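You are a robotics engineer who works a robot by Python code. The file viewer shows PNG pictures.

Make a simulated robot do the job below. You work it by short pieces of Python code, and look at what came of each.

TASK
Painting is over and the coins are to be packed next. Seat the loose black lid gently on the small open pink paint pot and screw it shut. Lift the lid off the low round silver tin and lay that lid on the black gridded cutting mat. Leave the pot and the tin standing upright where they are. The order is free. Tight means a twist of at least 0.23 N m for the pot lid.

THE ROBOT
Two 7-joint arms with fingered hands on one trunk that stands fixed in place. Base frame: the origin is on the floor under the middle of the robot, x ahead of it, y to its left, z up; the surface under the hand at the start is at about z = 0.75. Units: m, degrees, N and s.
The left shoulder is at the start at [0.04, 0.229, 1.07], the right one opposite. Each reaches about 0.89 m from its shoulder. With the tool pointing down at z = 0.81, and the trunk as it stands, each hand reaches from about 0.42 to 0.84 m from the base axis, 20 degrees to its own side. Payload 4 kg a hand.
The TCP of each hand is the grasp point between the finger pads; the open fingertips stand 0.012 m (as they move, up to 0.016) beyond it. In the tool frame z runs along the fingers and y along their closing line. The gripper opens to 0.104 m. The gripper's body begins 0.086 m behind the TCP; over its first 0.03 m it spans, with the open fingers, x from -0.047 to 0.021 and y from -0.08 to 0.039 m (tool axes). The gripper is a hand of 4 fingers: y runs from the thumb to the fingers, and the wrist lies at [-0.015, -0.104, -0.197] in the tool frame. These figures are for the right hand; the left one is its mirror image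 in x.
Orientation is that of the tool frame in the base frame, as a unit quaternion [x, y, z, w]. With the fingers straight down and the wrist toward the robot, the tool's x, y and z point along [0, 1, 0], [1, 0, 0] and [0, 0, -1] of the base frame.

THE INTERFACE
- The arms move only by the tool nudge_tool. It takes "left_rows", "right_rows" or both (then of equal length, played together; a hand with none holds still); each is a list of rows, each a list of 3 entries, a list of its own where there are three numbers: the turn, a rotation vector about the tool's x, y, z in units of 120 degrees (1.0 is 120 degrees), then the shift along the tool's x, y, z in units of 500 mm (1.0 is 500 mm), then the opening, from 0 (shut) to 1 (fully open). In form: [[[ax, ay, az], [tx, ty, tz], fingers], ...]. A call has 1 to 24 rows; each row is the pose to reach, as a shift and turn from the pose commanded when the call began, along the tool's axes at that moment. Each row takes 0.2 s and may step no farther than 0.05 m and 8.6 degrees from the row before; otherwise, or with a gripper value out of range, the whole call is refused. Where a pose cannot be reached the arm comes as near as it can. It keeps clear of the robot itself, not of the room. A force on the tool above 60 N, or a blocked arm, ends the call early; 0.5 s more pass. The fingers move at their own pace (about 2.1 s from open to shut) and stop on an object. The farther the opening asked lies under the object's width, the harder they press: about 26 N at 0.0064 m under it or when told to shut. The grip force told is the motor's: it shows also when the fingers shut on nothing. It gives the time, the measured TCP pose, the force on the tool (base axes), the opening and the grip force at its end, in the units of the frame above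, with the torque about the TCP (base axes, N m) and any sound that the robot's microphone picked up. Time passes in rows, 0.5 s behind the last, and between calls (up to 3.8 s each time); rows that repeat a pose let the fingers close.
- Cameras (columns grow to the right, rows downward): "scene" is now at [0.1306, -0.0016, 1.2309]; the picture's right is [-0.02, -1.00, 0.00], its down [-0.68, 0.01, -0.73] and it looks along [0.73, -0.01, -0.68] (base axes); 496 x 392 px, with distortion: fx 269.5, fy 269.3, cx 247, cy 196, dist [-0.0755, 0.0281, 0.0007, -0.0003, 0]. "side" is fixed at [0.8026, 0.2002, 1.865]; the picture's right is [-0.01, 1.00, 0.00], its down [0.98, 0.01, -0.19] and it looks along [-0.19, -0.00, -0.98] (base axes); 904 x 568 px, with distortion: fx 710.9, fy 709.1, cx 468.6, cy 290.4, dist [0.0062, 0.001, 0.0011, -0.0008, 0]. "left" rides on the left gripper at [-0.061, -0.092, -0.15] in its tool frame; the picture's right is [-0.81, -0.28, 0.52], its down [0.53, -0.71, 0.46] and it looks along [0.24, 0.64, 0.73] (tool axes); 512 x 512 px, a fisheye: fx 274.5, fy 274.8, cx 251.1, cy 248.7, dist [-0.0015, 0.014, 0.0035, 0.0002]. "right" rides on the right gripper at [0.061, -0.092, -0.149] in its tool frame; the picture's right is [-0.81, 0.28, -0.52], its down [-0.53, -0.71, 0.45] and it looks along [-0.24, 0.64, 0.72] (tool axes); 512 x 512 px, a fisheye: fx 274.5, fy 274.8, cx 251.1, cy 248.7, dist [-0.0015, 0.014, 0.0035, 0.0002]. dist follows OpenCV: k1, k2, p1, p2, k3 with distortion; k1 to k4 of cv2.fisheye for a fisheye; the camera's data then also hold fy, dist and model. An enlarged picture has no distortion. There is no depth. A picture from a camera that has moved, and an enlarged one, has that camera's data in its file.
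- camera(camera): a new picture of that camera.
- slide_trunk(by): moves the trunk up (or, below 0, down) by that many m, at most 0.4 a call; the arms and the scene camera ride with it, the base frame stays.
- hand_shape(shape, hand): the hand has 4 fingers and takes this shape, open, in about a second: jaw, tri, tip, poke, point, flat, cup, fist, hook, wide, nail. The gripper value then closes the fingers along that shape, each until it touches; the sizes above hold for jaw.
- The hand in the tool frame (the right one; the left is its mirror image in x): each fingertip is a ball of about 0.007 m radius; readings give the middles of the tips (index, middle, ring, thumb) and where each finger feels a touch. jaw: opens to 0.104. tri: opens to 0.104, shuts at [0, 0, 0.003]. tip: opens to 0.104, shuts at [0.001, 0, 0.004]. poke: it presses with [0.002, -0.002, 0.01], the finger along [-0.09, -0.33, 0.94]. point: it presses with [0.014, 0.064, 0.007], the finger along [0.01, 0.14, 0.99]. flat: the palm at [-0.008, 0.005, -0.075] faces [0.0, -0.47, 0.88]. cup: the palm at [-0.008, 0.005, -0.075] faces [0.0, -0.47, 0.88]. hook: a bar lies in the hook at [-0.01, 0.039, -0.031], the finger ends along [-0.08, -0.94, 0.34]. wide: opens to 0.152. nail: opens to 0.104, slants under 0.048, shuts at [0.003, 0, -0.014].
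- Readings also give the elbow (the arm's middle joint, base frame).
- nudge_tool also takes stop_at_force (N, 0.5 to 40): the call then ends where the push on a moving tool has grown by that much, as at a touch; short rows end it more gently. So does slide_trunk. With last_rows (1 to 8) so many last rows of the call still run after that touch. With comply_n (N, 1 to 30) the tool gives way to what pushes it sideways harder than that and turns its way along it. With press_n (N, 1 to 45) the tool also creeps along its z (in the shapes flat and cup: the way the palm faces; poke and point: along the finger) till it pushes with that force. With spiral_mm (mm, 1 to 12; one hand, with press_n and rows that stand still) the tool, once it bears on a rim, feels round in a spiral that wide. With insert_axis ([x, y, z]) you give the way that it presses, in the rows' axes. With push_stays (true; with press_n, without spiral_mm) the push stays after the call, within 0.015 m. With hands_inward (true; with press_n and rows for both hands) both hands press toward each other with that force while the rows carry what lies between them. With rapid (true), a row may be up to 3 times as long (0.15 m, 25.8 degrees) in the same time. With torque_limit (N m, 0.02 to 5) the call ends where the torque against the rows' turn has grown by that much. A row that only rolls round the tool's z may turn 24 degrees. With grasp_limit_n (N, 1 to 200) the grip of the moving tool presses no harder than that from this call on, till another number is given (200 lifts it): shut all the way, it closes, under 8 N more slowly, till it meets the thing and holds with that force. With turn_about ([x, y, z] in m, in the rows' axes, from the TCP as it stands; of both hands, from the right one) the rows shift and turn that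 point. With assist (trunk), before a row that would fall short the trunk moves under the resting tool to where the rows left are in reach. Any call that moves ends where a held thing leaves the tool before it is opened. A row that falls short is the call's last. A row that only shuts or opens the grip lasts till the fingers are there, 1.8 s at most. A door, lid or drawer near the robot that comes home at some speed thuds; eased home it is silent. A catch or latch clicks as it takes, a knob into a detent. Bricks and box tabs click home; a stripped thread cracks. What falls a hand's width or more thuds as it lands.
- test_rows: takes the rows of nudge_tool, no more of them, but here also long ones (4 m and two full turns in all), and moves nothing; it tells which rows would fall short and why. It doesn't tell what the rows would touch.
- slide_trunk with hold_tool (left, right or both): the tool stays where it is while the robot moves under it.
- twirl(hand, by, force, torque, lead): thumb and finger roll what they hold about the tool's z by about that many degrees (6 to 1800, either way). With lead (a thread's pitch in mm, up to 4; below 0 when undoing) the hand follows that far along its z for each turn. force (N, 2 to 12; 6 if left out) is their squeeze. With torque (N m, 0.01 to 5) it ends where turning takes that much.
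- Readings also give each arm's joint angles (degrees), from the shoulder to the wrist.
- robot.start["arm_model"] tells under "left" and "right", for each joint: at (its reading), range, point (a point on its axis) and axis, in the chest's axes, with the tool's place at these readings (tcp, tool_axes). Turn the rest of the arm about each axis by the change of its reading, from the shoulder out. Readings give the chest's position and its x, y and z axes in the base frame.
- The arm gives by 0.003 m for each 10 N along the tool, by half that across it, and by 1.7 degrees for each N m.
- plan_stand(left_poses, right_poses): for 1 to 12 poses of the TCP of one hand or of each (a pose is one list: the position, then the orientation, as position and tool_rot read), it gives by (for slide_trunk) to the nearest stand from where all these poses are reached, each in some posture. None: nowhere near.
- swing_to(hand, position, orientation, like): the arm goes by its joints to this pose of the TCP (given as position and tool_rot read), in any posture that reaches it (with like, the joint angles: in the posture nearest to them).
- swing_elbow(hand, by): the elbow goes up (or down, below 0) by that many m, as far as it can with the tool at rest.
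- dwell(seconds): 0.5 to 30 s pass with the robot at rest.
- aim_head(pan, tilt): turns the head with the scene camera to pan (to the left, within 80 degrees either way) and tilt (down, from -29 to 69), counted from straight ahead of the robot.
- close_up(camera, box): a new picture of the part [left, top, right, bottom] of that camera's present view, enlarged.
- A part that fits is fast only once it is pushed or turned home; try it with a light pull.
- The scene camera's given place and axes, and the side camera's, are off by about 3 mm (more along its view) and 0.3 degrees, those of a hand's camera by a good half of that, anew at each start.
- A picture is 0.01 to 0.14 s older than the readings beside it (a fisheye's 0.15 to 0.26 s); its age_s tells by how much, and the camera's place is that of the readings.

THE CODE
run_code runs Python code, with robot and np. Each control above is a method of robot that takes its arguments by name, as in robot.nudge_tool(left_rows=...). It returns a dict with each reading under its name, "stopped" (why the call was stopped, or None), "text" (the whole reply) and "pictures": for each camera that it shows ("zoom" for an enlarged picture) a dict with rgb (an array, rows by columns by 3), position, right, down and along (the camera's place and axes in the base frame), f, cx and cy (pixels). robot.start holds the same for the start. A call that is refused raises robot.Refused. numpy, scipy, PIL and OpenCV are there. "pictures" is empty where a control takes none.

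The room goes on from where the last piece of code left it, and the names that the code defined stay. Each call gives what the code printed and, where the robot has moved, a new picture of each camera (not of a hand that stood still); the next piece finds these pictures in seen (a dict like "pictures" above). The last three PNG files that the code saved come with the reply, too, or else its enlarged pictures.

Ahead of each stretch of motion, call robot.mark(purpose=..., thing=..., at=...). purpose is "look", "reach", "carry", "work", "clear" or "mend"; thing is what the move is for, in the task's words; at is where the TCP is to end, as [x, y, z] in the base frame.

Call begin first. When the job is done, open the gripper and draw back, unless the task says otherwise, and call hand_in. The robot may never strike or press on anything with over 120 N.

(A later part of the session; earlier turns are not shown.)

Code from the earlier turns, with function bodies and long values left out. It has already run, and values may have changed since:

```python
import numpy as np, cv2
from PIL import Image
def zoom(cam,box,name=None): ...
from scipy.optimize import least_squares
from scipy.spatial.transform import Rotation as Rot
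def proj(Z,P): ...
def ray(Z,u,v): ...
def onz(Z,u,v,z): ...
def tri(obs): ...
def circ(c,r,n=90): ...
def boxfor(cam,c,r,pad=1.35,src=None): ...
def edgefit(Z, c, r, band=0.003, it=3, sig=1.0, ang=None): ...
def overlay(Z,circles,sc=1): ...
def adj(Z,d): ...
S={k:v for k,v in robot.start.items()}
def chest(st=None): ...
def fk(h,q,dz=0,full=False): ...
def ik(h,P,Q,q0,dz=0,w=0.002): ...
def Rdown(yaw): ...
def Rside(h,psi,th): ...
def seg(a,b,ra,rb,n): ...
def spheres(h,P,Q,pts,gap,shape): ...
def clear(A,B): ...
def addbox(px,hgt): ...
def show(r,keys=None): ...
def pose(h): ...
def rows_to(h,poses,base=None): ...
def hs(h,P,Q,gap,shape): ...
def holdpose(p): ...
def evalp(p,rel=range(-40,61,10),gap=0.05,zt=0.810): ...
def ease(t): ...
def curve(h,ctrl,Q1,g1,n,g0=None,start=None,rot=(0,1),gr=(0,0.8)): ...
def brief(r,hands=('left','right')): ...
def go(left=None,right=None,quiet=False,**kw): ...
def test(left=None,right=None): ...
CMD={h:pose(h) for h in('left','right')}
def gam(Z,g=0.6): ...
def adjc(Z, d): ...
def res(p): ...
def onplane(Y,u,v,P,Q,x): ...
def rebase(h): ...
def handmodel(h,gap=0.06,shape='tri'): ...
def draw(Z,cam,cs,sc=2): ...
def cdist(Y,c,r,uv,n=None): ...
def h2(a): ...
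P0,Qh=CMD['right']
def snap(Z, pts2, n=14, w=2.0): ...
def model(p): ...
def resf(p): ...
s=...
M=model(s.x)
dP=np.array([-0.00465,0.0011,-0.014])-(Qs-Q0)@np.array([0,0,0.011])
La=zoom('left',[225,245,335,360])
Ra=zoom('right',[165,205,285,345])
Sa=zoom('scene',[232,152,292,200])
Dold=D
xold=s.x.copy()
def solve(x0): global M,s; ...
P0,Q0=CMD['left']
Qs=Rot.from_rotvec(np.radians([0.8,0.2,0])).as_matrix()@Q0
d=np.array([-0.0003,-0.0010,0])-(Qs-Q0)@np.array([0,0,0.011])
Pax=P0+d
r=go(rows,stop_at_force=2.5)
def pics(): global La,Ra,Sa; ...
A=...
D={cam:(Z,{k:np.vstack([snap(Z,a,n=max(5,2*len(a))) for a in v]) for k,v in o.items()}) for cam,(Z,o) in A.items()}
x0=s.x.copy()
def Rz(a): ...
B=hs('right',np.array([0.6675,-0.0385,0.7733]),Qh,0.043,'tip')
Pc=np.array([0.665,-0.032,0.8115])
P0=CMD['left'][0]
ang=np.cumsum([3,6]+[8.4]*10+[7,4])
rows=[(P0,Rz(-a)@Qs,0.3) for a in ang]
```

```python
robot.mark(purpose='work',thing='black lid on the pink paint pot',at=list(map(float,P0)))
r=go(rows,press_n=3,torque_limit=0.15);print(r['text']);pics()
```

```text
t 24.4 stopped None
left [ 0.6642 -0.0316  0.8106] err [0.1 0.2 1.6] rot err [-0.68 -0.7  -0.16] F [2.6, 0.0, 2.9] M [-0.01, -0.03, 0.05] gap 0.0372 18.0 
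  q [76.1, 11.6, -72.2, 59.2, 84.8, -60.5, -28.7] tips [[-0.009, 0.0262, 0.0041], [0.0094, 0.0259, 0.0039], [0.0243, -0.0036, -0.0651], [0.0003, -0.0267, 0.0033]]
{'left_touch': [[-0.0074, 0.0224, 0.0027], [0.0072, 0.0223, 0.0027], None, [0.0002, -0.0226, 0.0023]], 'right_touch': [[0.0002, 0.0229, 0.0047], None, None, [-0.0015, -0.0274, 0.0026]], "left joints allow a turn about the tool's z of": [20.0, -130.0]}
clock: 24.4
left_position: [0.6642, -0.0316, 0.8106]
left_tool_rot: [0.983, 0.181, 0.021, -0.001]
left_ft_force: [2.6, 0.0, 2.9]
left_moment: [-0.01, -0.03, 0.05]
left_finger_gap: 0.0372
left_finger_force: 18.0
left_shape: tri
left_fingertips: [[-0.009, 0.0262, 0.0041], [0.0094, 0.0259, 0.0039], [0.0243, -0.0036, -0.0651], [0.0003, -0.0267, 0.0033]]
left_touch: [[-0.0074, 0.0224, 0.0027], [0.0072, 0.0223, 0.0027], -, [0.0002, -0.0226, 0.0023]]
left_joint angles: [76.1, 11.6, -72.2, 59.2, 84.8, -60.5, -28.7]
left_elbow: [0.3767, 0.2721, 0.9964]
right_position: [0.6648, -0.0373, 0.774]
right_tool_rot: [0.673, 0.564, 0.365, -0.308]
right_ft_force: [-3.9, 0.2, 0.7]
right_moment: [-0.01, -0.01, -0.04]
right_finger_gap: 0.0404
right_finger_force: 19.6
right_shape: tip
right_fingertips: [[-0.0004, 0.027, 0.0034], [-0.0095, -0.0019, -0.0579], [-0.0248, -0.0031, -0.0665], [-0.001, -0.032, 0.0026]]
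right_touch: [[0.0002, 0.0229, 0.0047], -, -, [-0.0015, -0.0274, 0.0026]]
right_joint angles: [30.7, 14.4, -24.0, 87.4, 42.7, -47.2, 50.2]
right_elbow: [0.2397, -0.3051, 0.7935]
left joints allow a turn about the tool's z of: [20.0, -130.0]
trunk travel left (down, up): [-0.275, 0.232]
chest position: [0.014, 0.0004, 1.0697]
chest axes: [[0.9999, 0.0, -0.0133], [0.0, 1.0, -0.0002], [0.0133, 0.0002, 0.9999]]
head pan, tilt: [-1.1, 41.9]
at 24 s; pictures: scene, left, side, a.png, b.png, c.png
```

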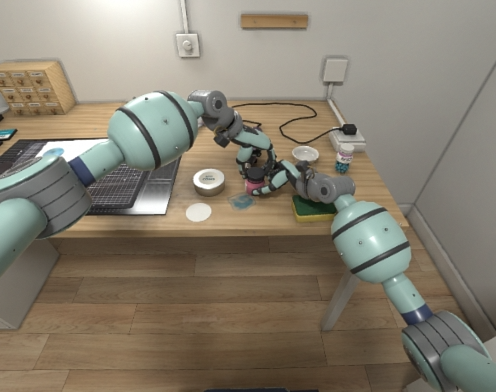

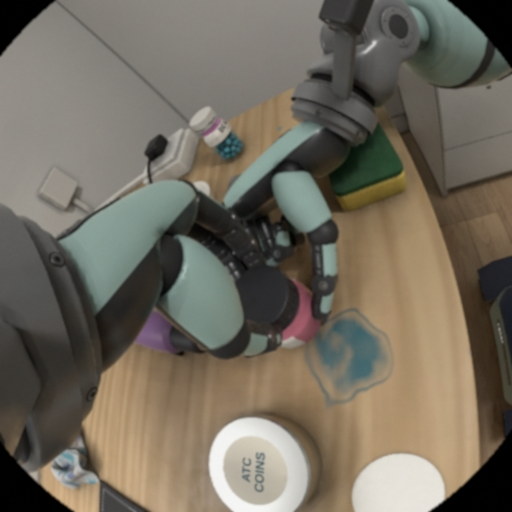

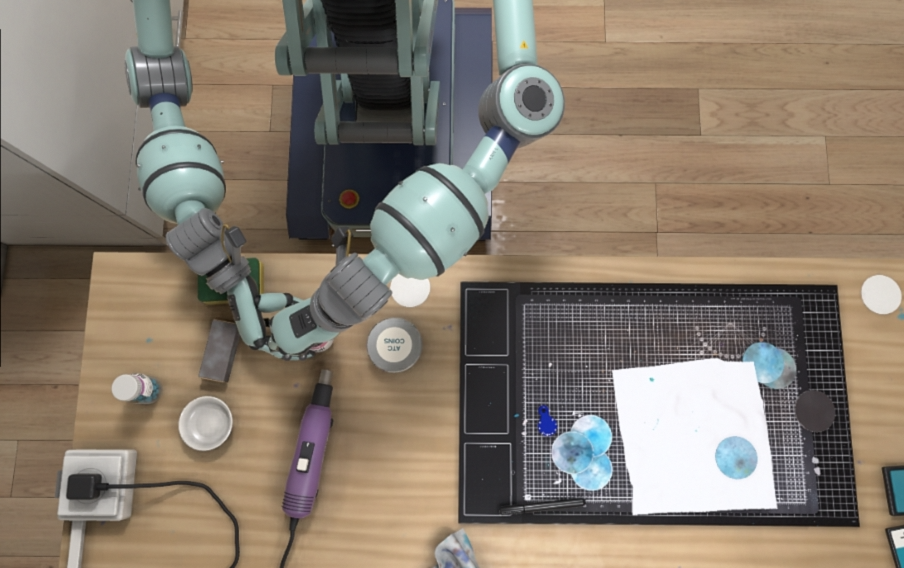

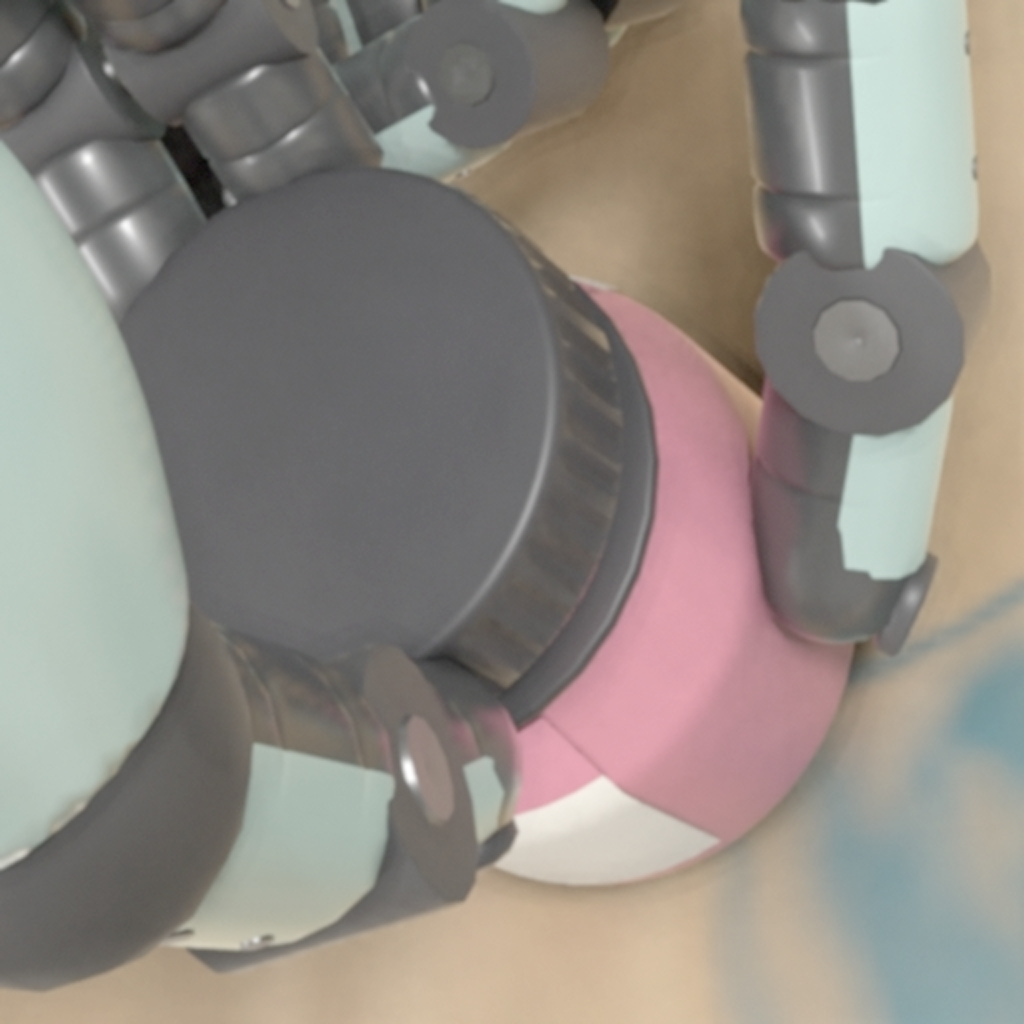

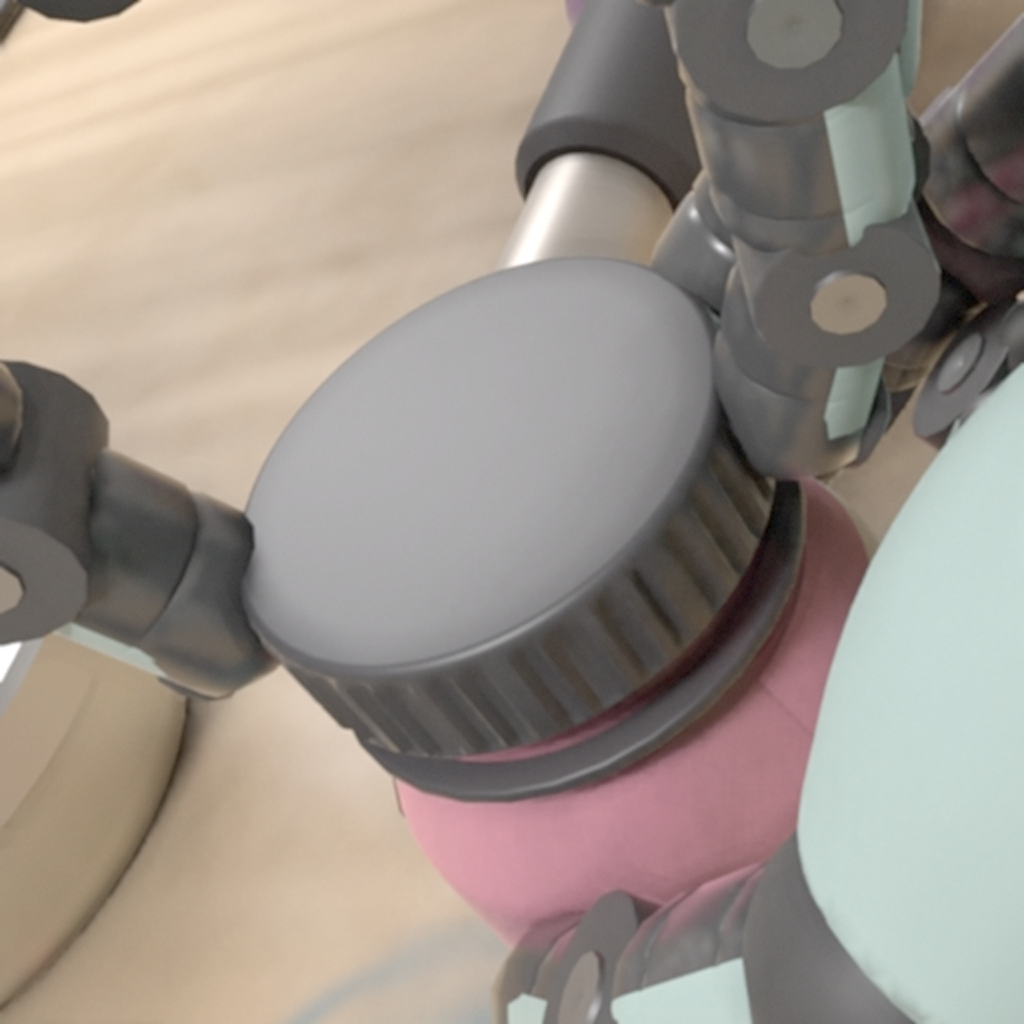

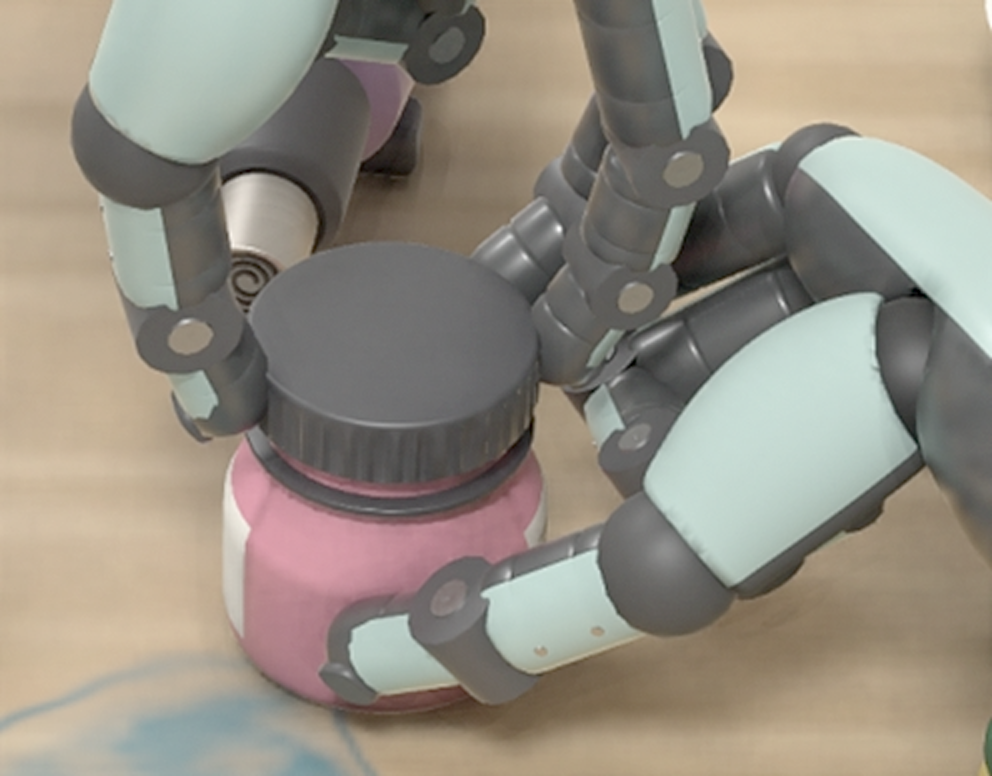

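```python
CMD['left']=(np.array([0.6641,-0.0318,0.8073]),CMD['left'][1])
AX=np.array([0.6648,-0.0318])
def yaw_of(Q): return np.degrees(np.arctan2(Q[1,1],Q[0,1]))
def back(y1=40,g=0.51,dz=0.0):
    P0,Q0=CMD['left'];y0=yaw_of(Q0);Pn=np.r_[AX,P0[2]+dz];Pu=Pn+[0,0,0.0015]
    n=int(np.ceil((y1-y0)/14))
    rows=[(P0,Q0,g),(Pu,Rdown(y0+2),g)]+[(Pu,Rdown(y0+2+(y1-2-y0-2)*ease((i+1)/n)),g) for i in range(n)]+[(Pn,Rdown(y1),g),(Pn,Rdown(y1),0.3)]
    return rows
rows=back();print([round(yaw_of(q)) for _,q,_ in rows])
if test(rows):
    r=go(rows);print(r.get('right_ft_force'),r.get('right_position'));pics()
```

```text
[-69, -67, -63, -52, -35, -14, 6, 23, 34, 38, 40, 40]
every row is in reach
t 30.1 stopped None
left [ 0.6644 -0.0316  0.8079] err [-0.4  0.2  0.6] rot err [ 0.1  -0.05 -0.05] F [-1.5, -1.1, -0.3] M [-0.01, 0.03, -0.03] gap 0.0389 12.0 
  q [80.8, -4.5, -83.9, 56.2, 41.2, -96.2, 98.0] tips [[-0.0095, 0.0263, 0.0044], [0.0093, 0.0258, 0.0033], [0.0251, -0.0075, -0.0608], [0.0001, -0.0279, 0.0031]]
{'left_touch': [[-0.0074, 0.022, 0.004], [0.0076, 0.0222, 0.0028], None, [0.0001, -0.0228, 0.0029]], 'right_touch': [[0.0002, 0.0238, 0.0042], None, None, [0.0004, -0.0278, 0.0024]], "left joints allow a turn about the tool's z of": [130.0, -20.0]}
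[0.8, -0.1, 0.8] [0.6658, -0.0378, 0.7735]
at 30 s; pictures: scene, left, side, a.png, b.png, c.png
```

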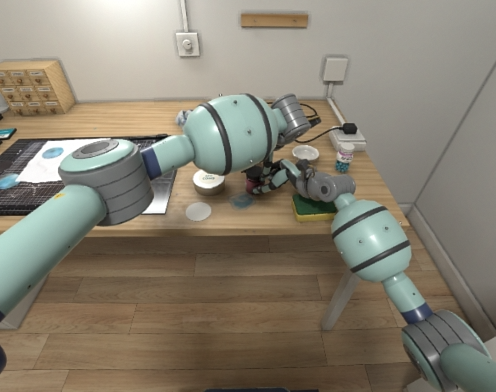

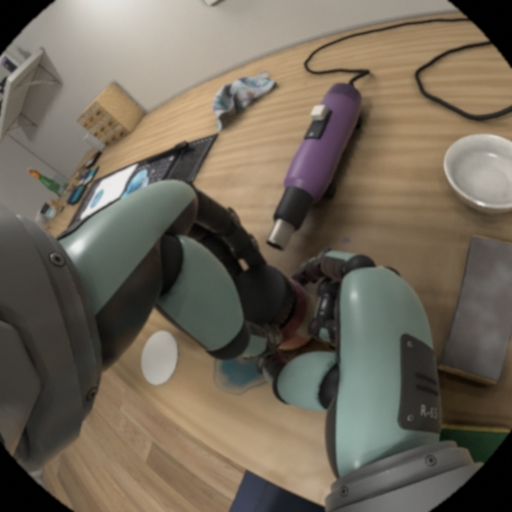

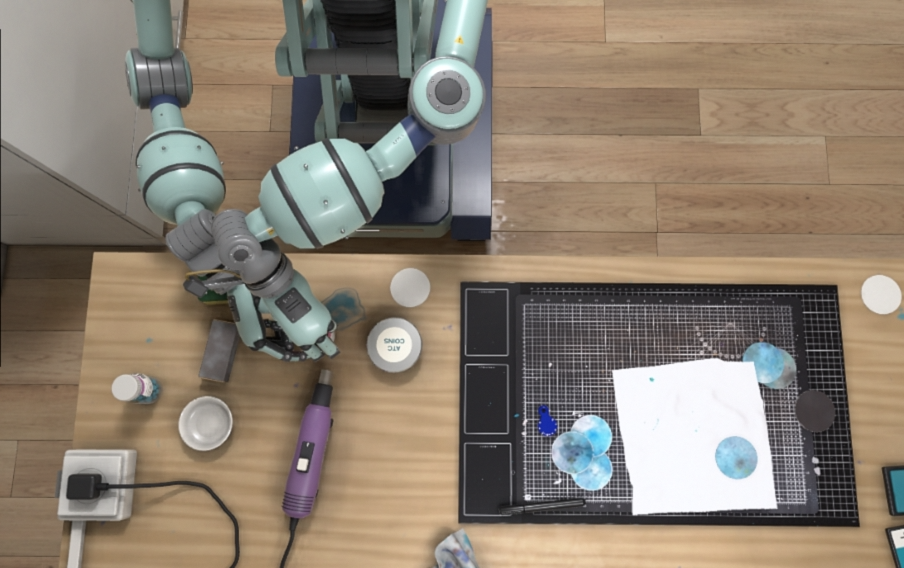

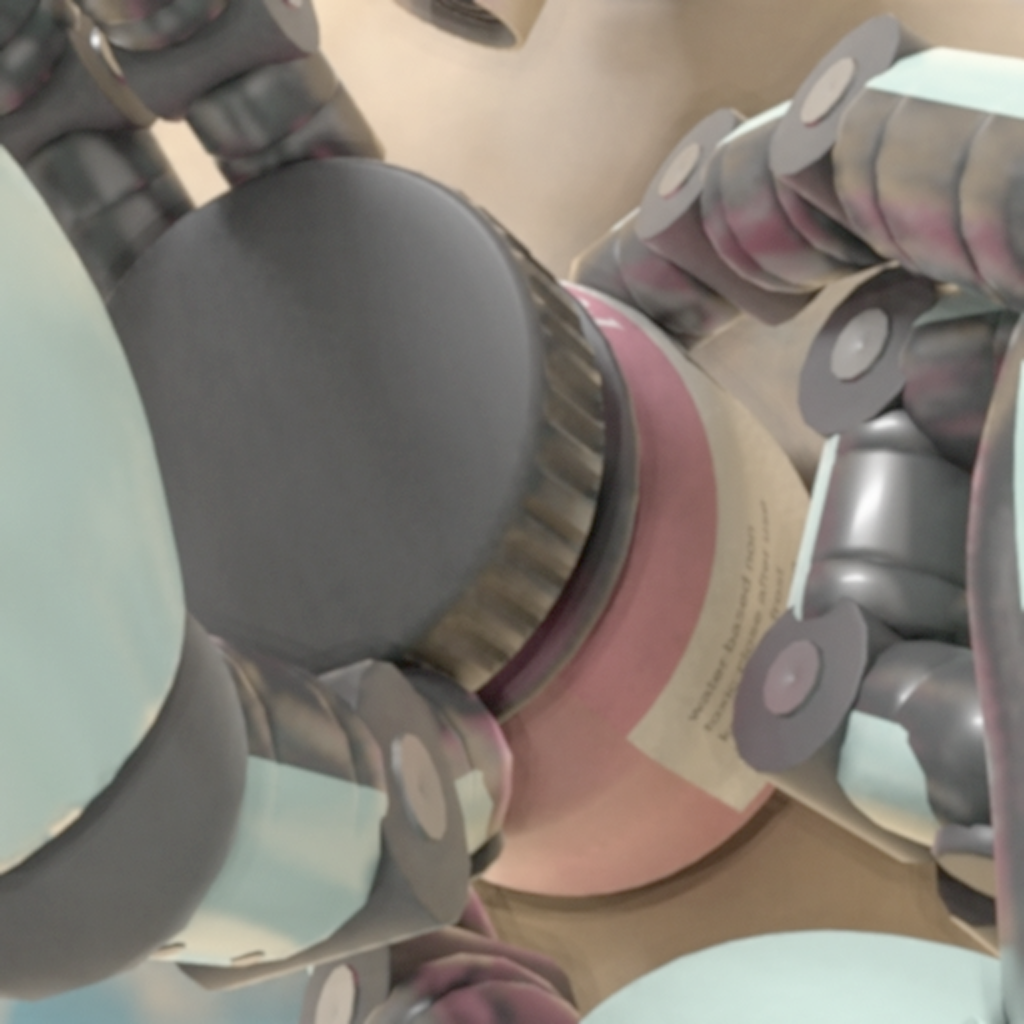

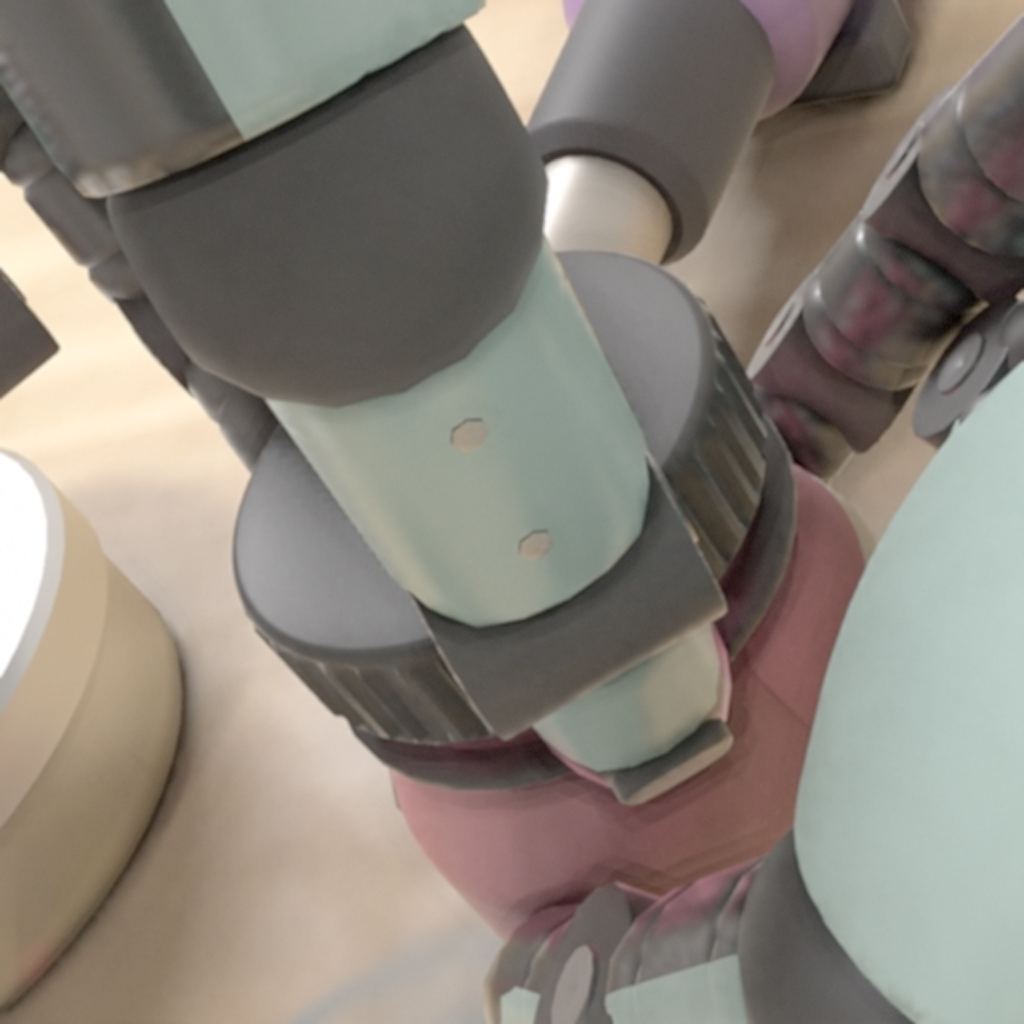

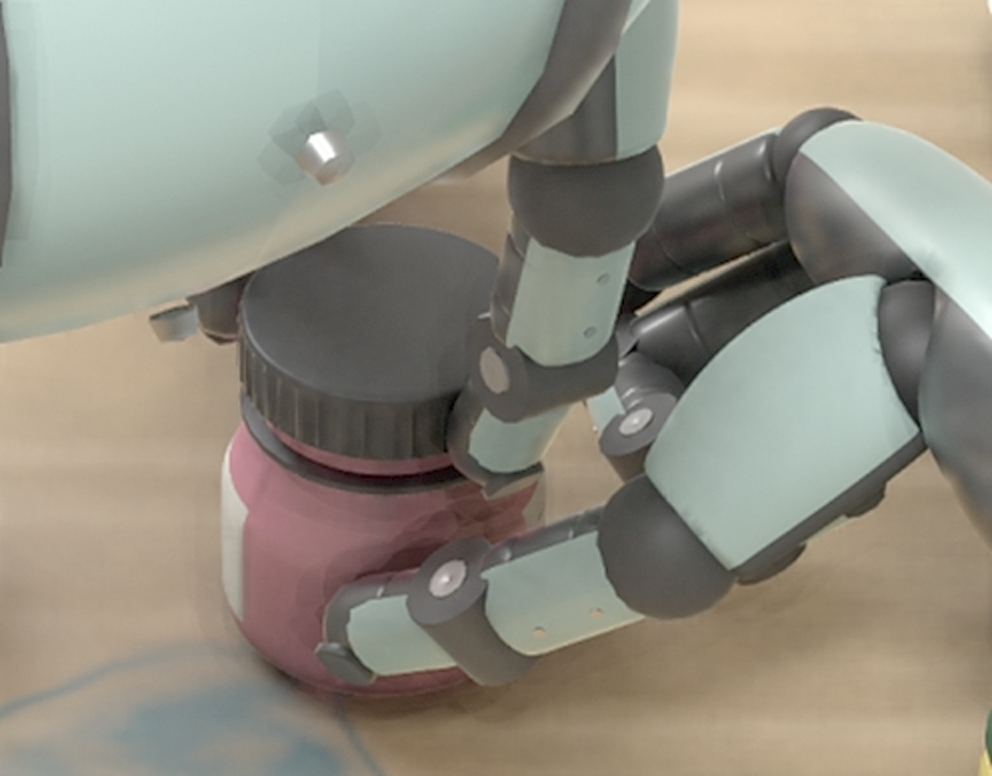

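```python
def stroke(total=110,step=10,**kw):
    P0,Q0=CMD['left'];y0=yaw_of(Q0)
    n=int(round(total/step))+1;w=np.r_[0.5,np.ones(n-2),0.5];a=np.cumsum(w)/w.sum()*total
    rows=[(P0,Rdown(y0-x),0.3) for x in a]
    z0=S['left_position'][2]
    r=go(rows,**kw);print('yaw',round(yaw_of(pose('left')[1]),1),'right',r['right_position'],r['right_ft_force'],r['right_moment'])
    return r
r=stroke(110,10,press_n=3,torque_limit=0.15);pics()
```

```text
t 33.0 stopped None
left [ 0.664  -0.0319  0.8053] err [-0.8 -0.1 -2. ] rot err [-0.17 -0.38 -0.08] F [2.9, -1.7, 2.8] M [-0.08, -0.05, 0.04] gap 0.0383 18.4 
  q [76.0, 10.8, -71.5, 56.5, 87.6, -61.7, -31.7] tips [[-0.0086, 0.0272, 0.0038], [0.01, 0.0273, 0.002], [0.0254, -0.004, -0.0664], [0.0006, -0.0269, 0.0025]]
{'left_touch': [[-0.0081, 0.0231, 0.0036], [0.0091, 0.022, 0.0023], None, [-0.0002, -0.0221, 0.0029]], 'right_touch': [[-0.0003, 0.0229, 0.0036], None, None, [0.0003, -0.0279, 0.0032]], "left joints allow a turn about the tool's z of": [20.0, -130.0]}
yaw -70.1 right [0.6644, -0.0375, 0.7728] [-3.3, 1.2, -0.3] [-0.08, -0.06, -0.07]
at 33 s; pictures: scene, left, side, a.png, b.png, c.png
```

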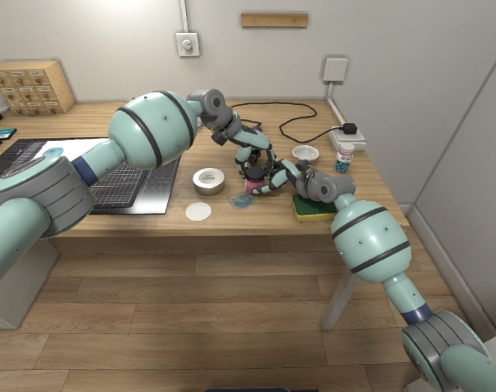

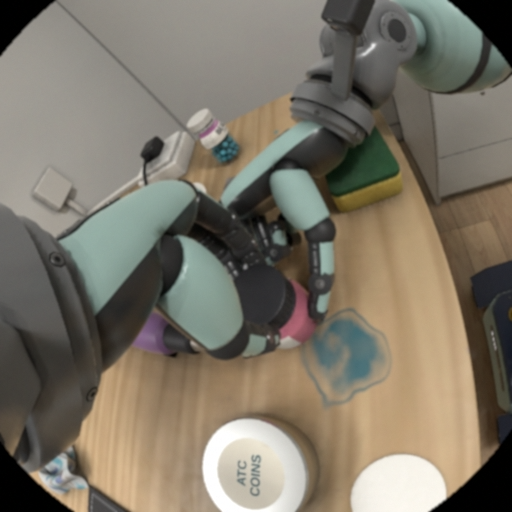

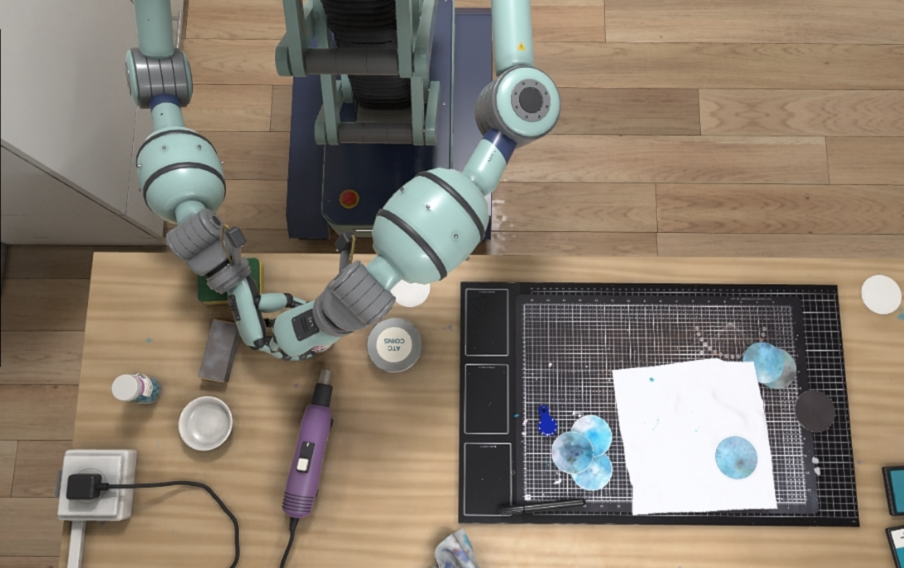

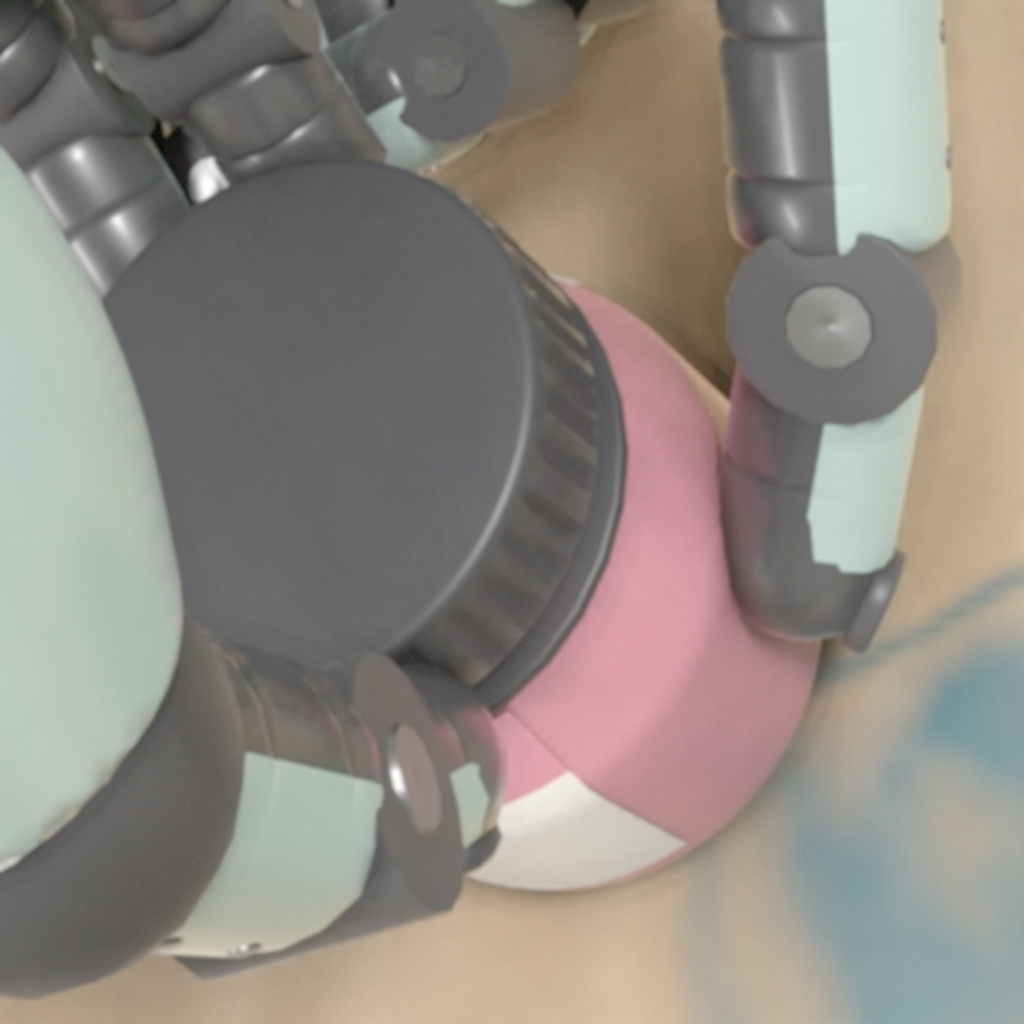

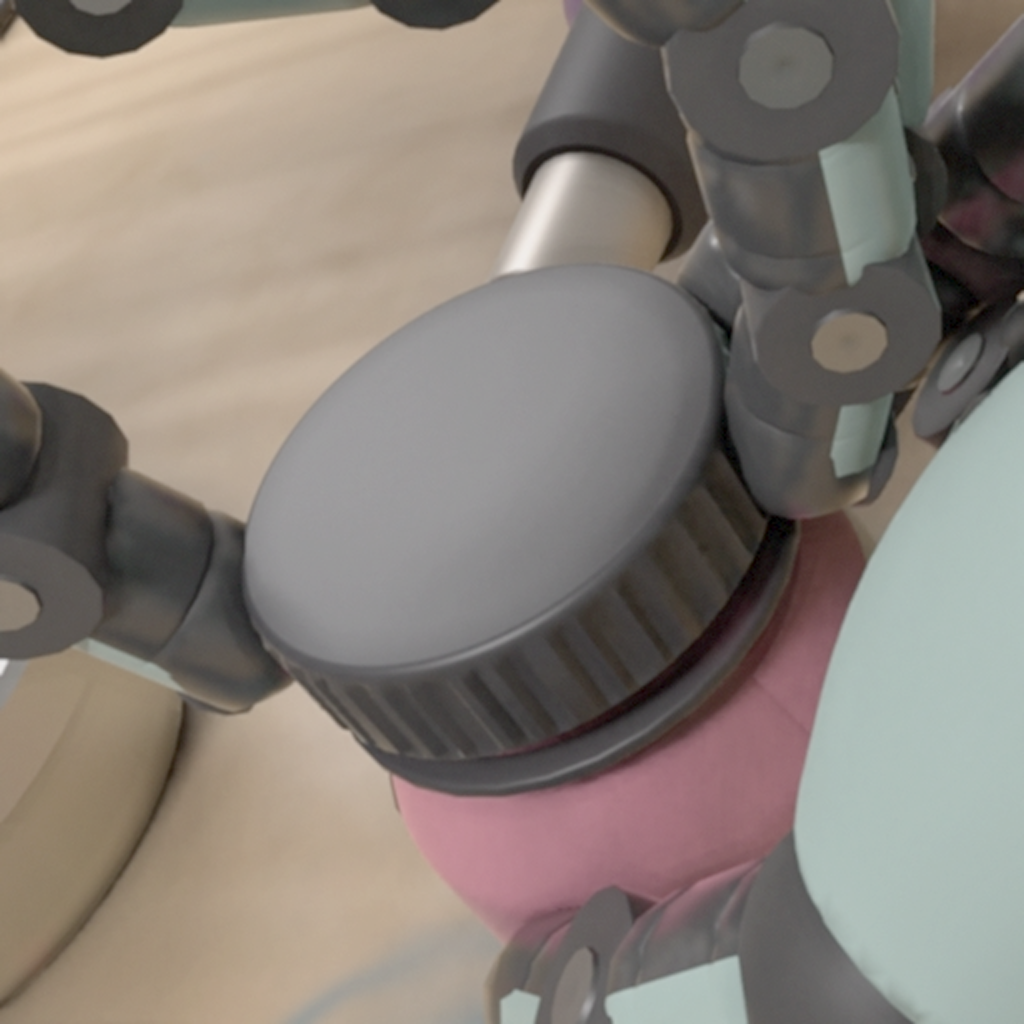

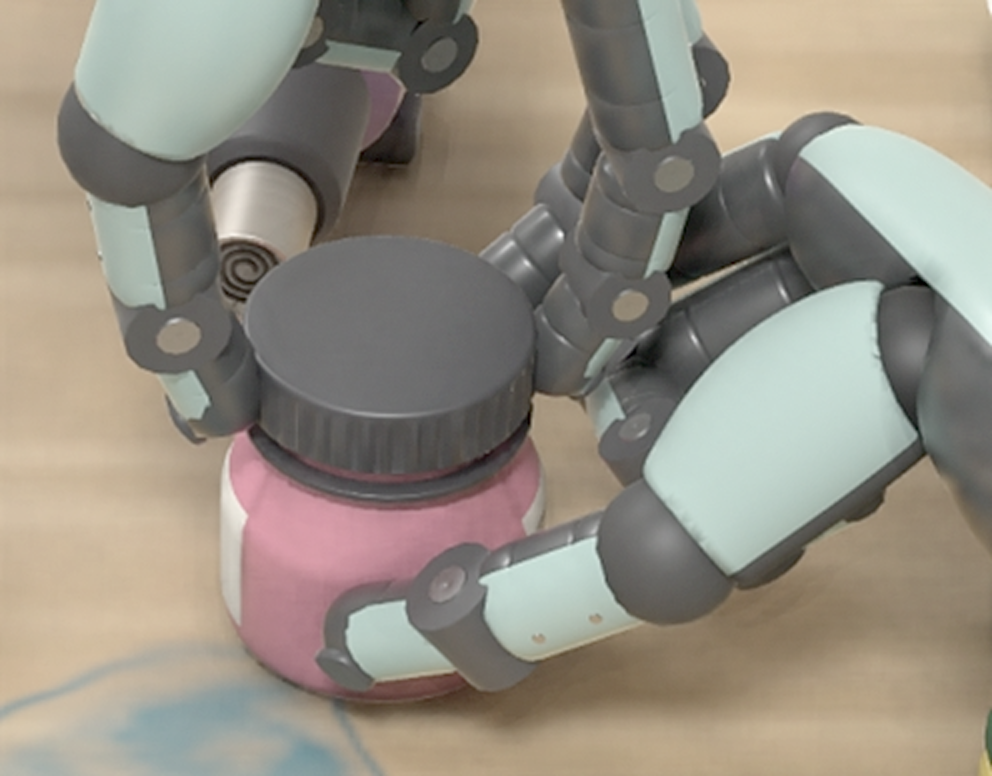

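```python
CMD['left']=(np.r_[AX,0.8038],CMD['left'][1])
AX=np.array([0.6644,-0.0322])
r=go(back(dz=0.003))
def stroke(total=110,step=10,**kw):
    P0,Q0=CMD['left'];y0=yaw_of(Q0)
    n=int(round(total/step))+1;w=np.r_[0.5,np.ones(n-2),0.5];a=np.cumsum(w)/w.sum()*total
    rows=[(P0+np.array([0.0013,-0.0002,0])*x/110,Rdown(y0-x),0.3) for x in a]
    r=go(rows,**kw);print('yaw',round(yaw_of(pose('left')[1]),1),'right',r['right_position'],r['right_ft_force'],r['right_moment'])
    return r
if not r['stopped']:
    r=stroke(110,8,press_n=2,torque_limit=0.15)
pics()
```

```text
t 37.7 stopped None
left [ 0.665  -0.0314  0.8074] err [0.6 0.8 0.6] rot err [-0.2  -0.16  0.05] F [-1.0, -0.5, 0.2] M [-0.02, -0.01, 0.02] gap 0.0376 18.4 
  q [79.7, -4.6, -82.8, 56.2, 39.6, -96.2, 97.8] tips [[-0.0105, 0.0271, 0.004], [0.009, 0.026, 0.0029], [0.0243, -0.0077, -0.0612], [0.0, -0.0272, 0.0029]]
{'left_touch': [[-0.0078, 0.0218, 0.0042], [0.0075, 0.0223, 0.0027], None, [-0.0004, -0.0219, 0.0018]], 'right_touch': [[-0.0001, 0.0237, 0.0042], None, None, [-0.0006, -0.0268, 0.003]], "left joints allow a turn about the tool's z of": [130.0, -20.0]}
t 39.8 stopped stopped in row 8 (left hand): the torque grew by the amount asked; the commanded pose is now the measured one
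left [ 0.6646 -0.0319  0.807 ] err [0. 0. 0.] rot err [0. 0. 0.] F [-0.3, -0.5, 1.5] M [0.02, 0.0, 0.14] gap 0.0376 17.9 
  q [77.8, 10.6, -81.4, 74.6, 44.2, -72.6, 60.5] tips [[-0.0082, 0.0273, 0.0043], [0.009, 0.026, 0.0029], [0.0268, -0.0043, -0.0652], [-0.0011, -0.0269, 0.0025]]
{'left_touch': [[-0.0081, 0.0234, 0.0031], [0.0061, 0.0216, 0.0033], None, [-0.0011, -0.0219, 0.0022]], 'right_touch': [[-0.0004, 0.023, 0.0041], None, None, [0.0008, -0.0281, 0.0025]], "left joints allow a turn about the tool's z of": [80.0, -70.0], 'stopped in row 8 (left hand)': 'the torque grew by the amount asked; the commanded pose is now the measured one'}
yaw -6.5 right [0.6659, -0.0384, 0.7749] [1.8, 0.5, 0.1] [-0.01, -0.03, -0.11]
at 40 s; pictures: scene, left, side, a.png, b.png, c.png
```

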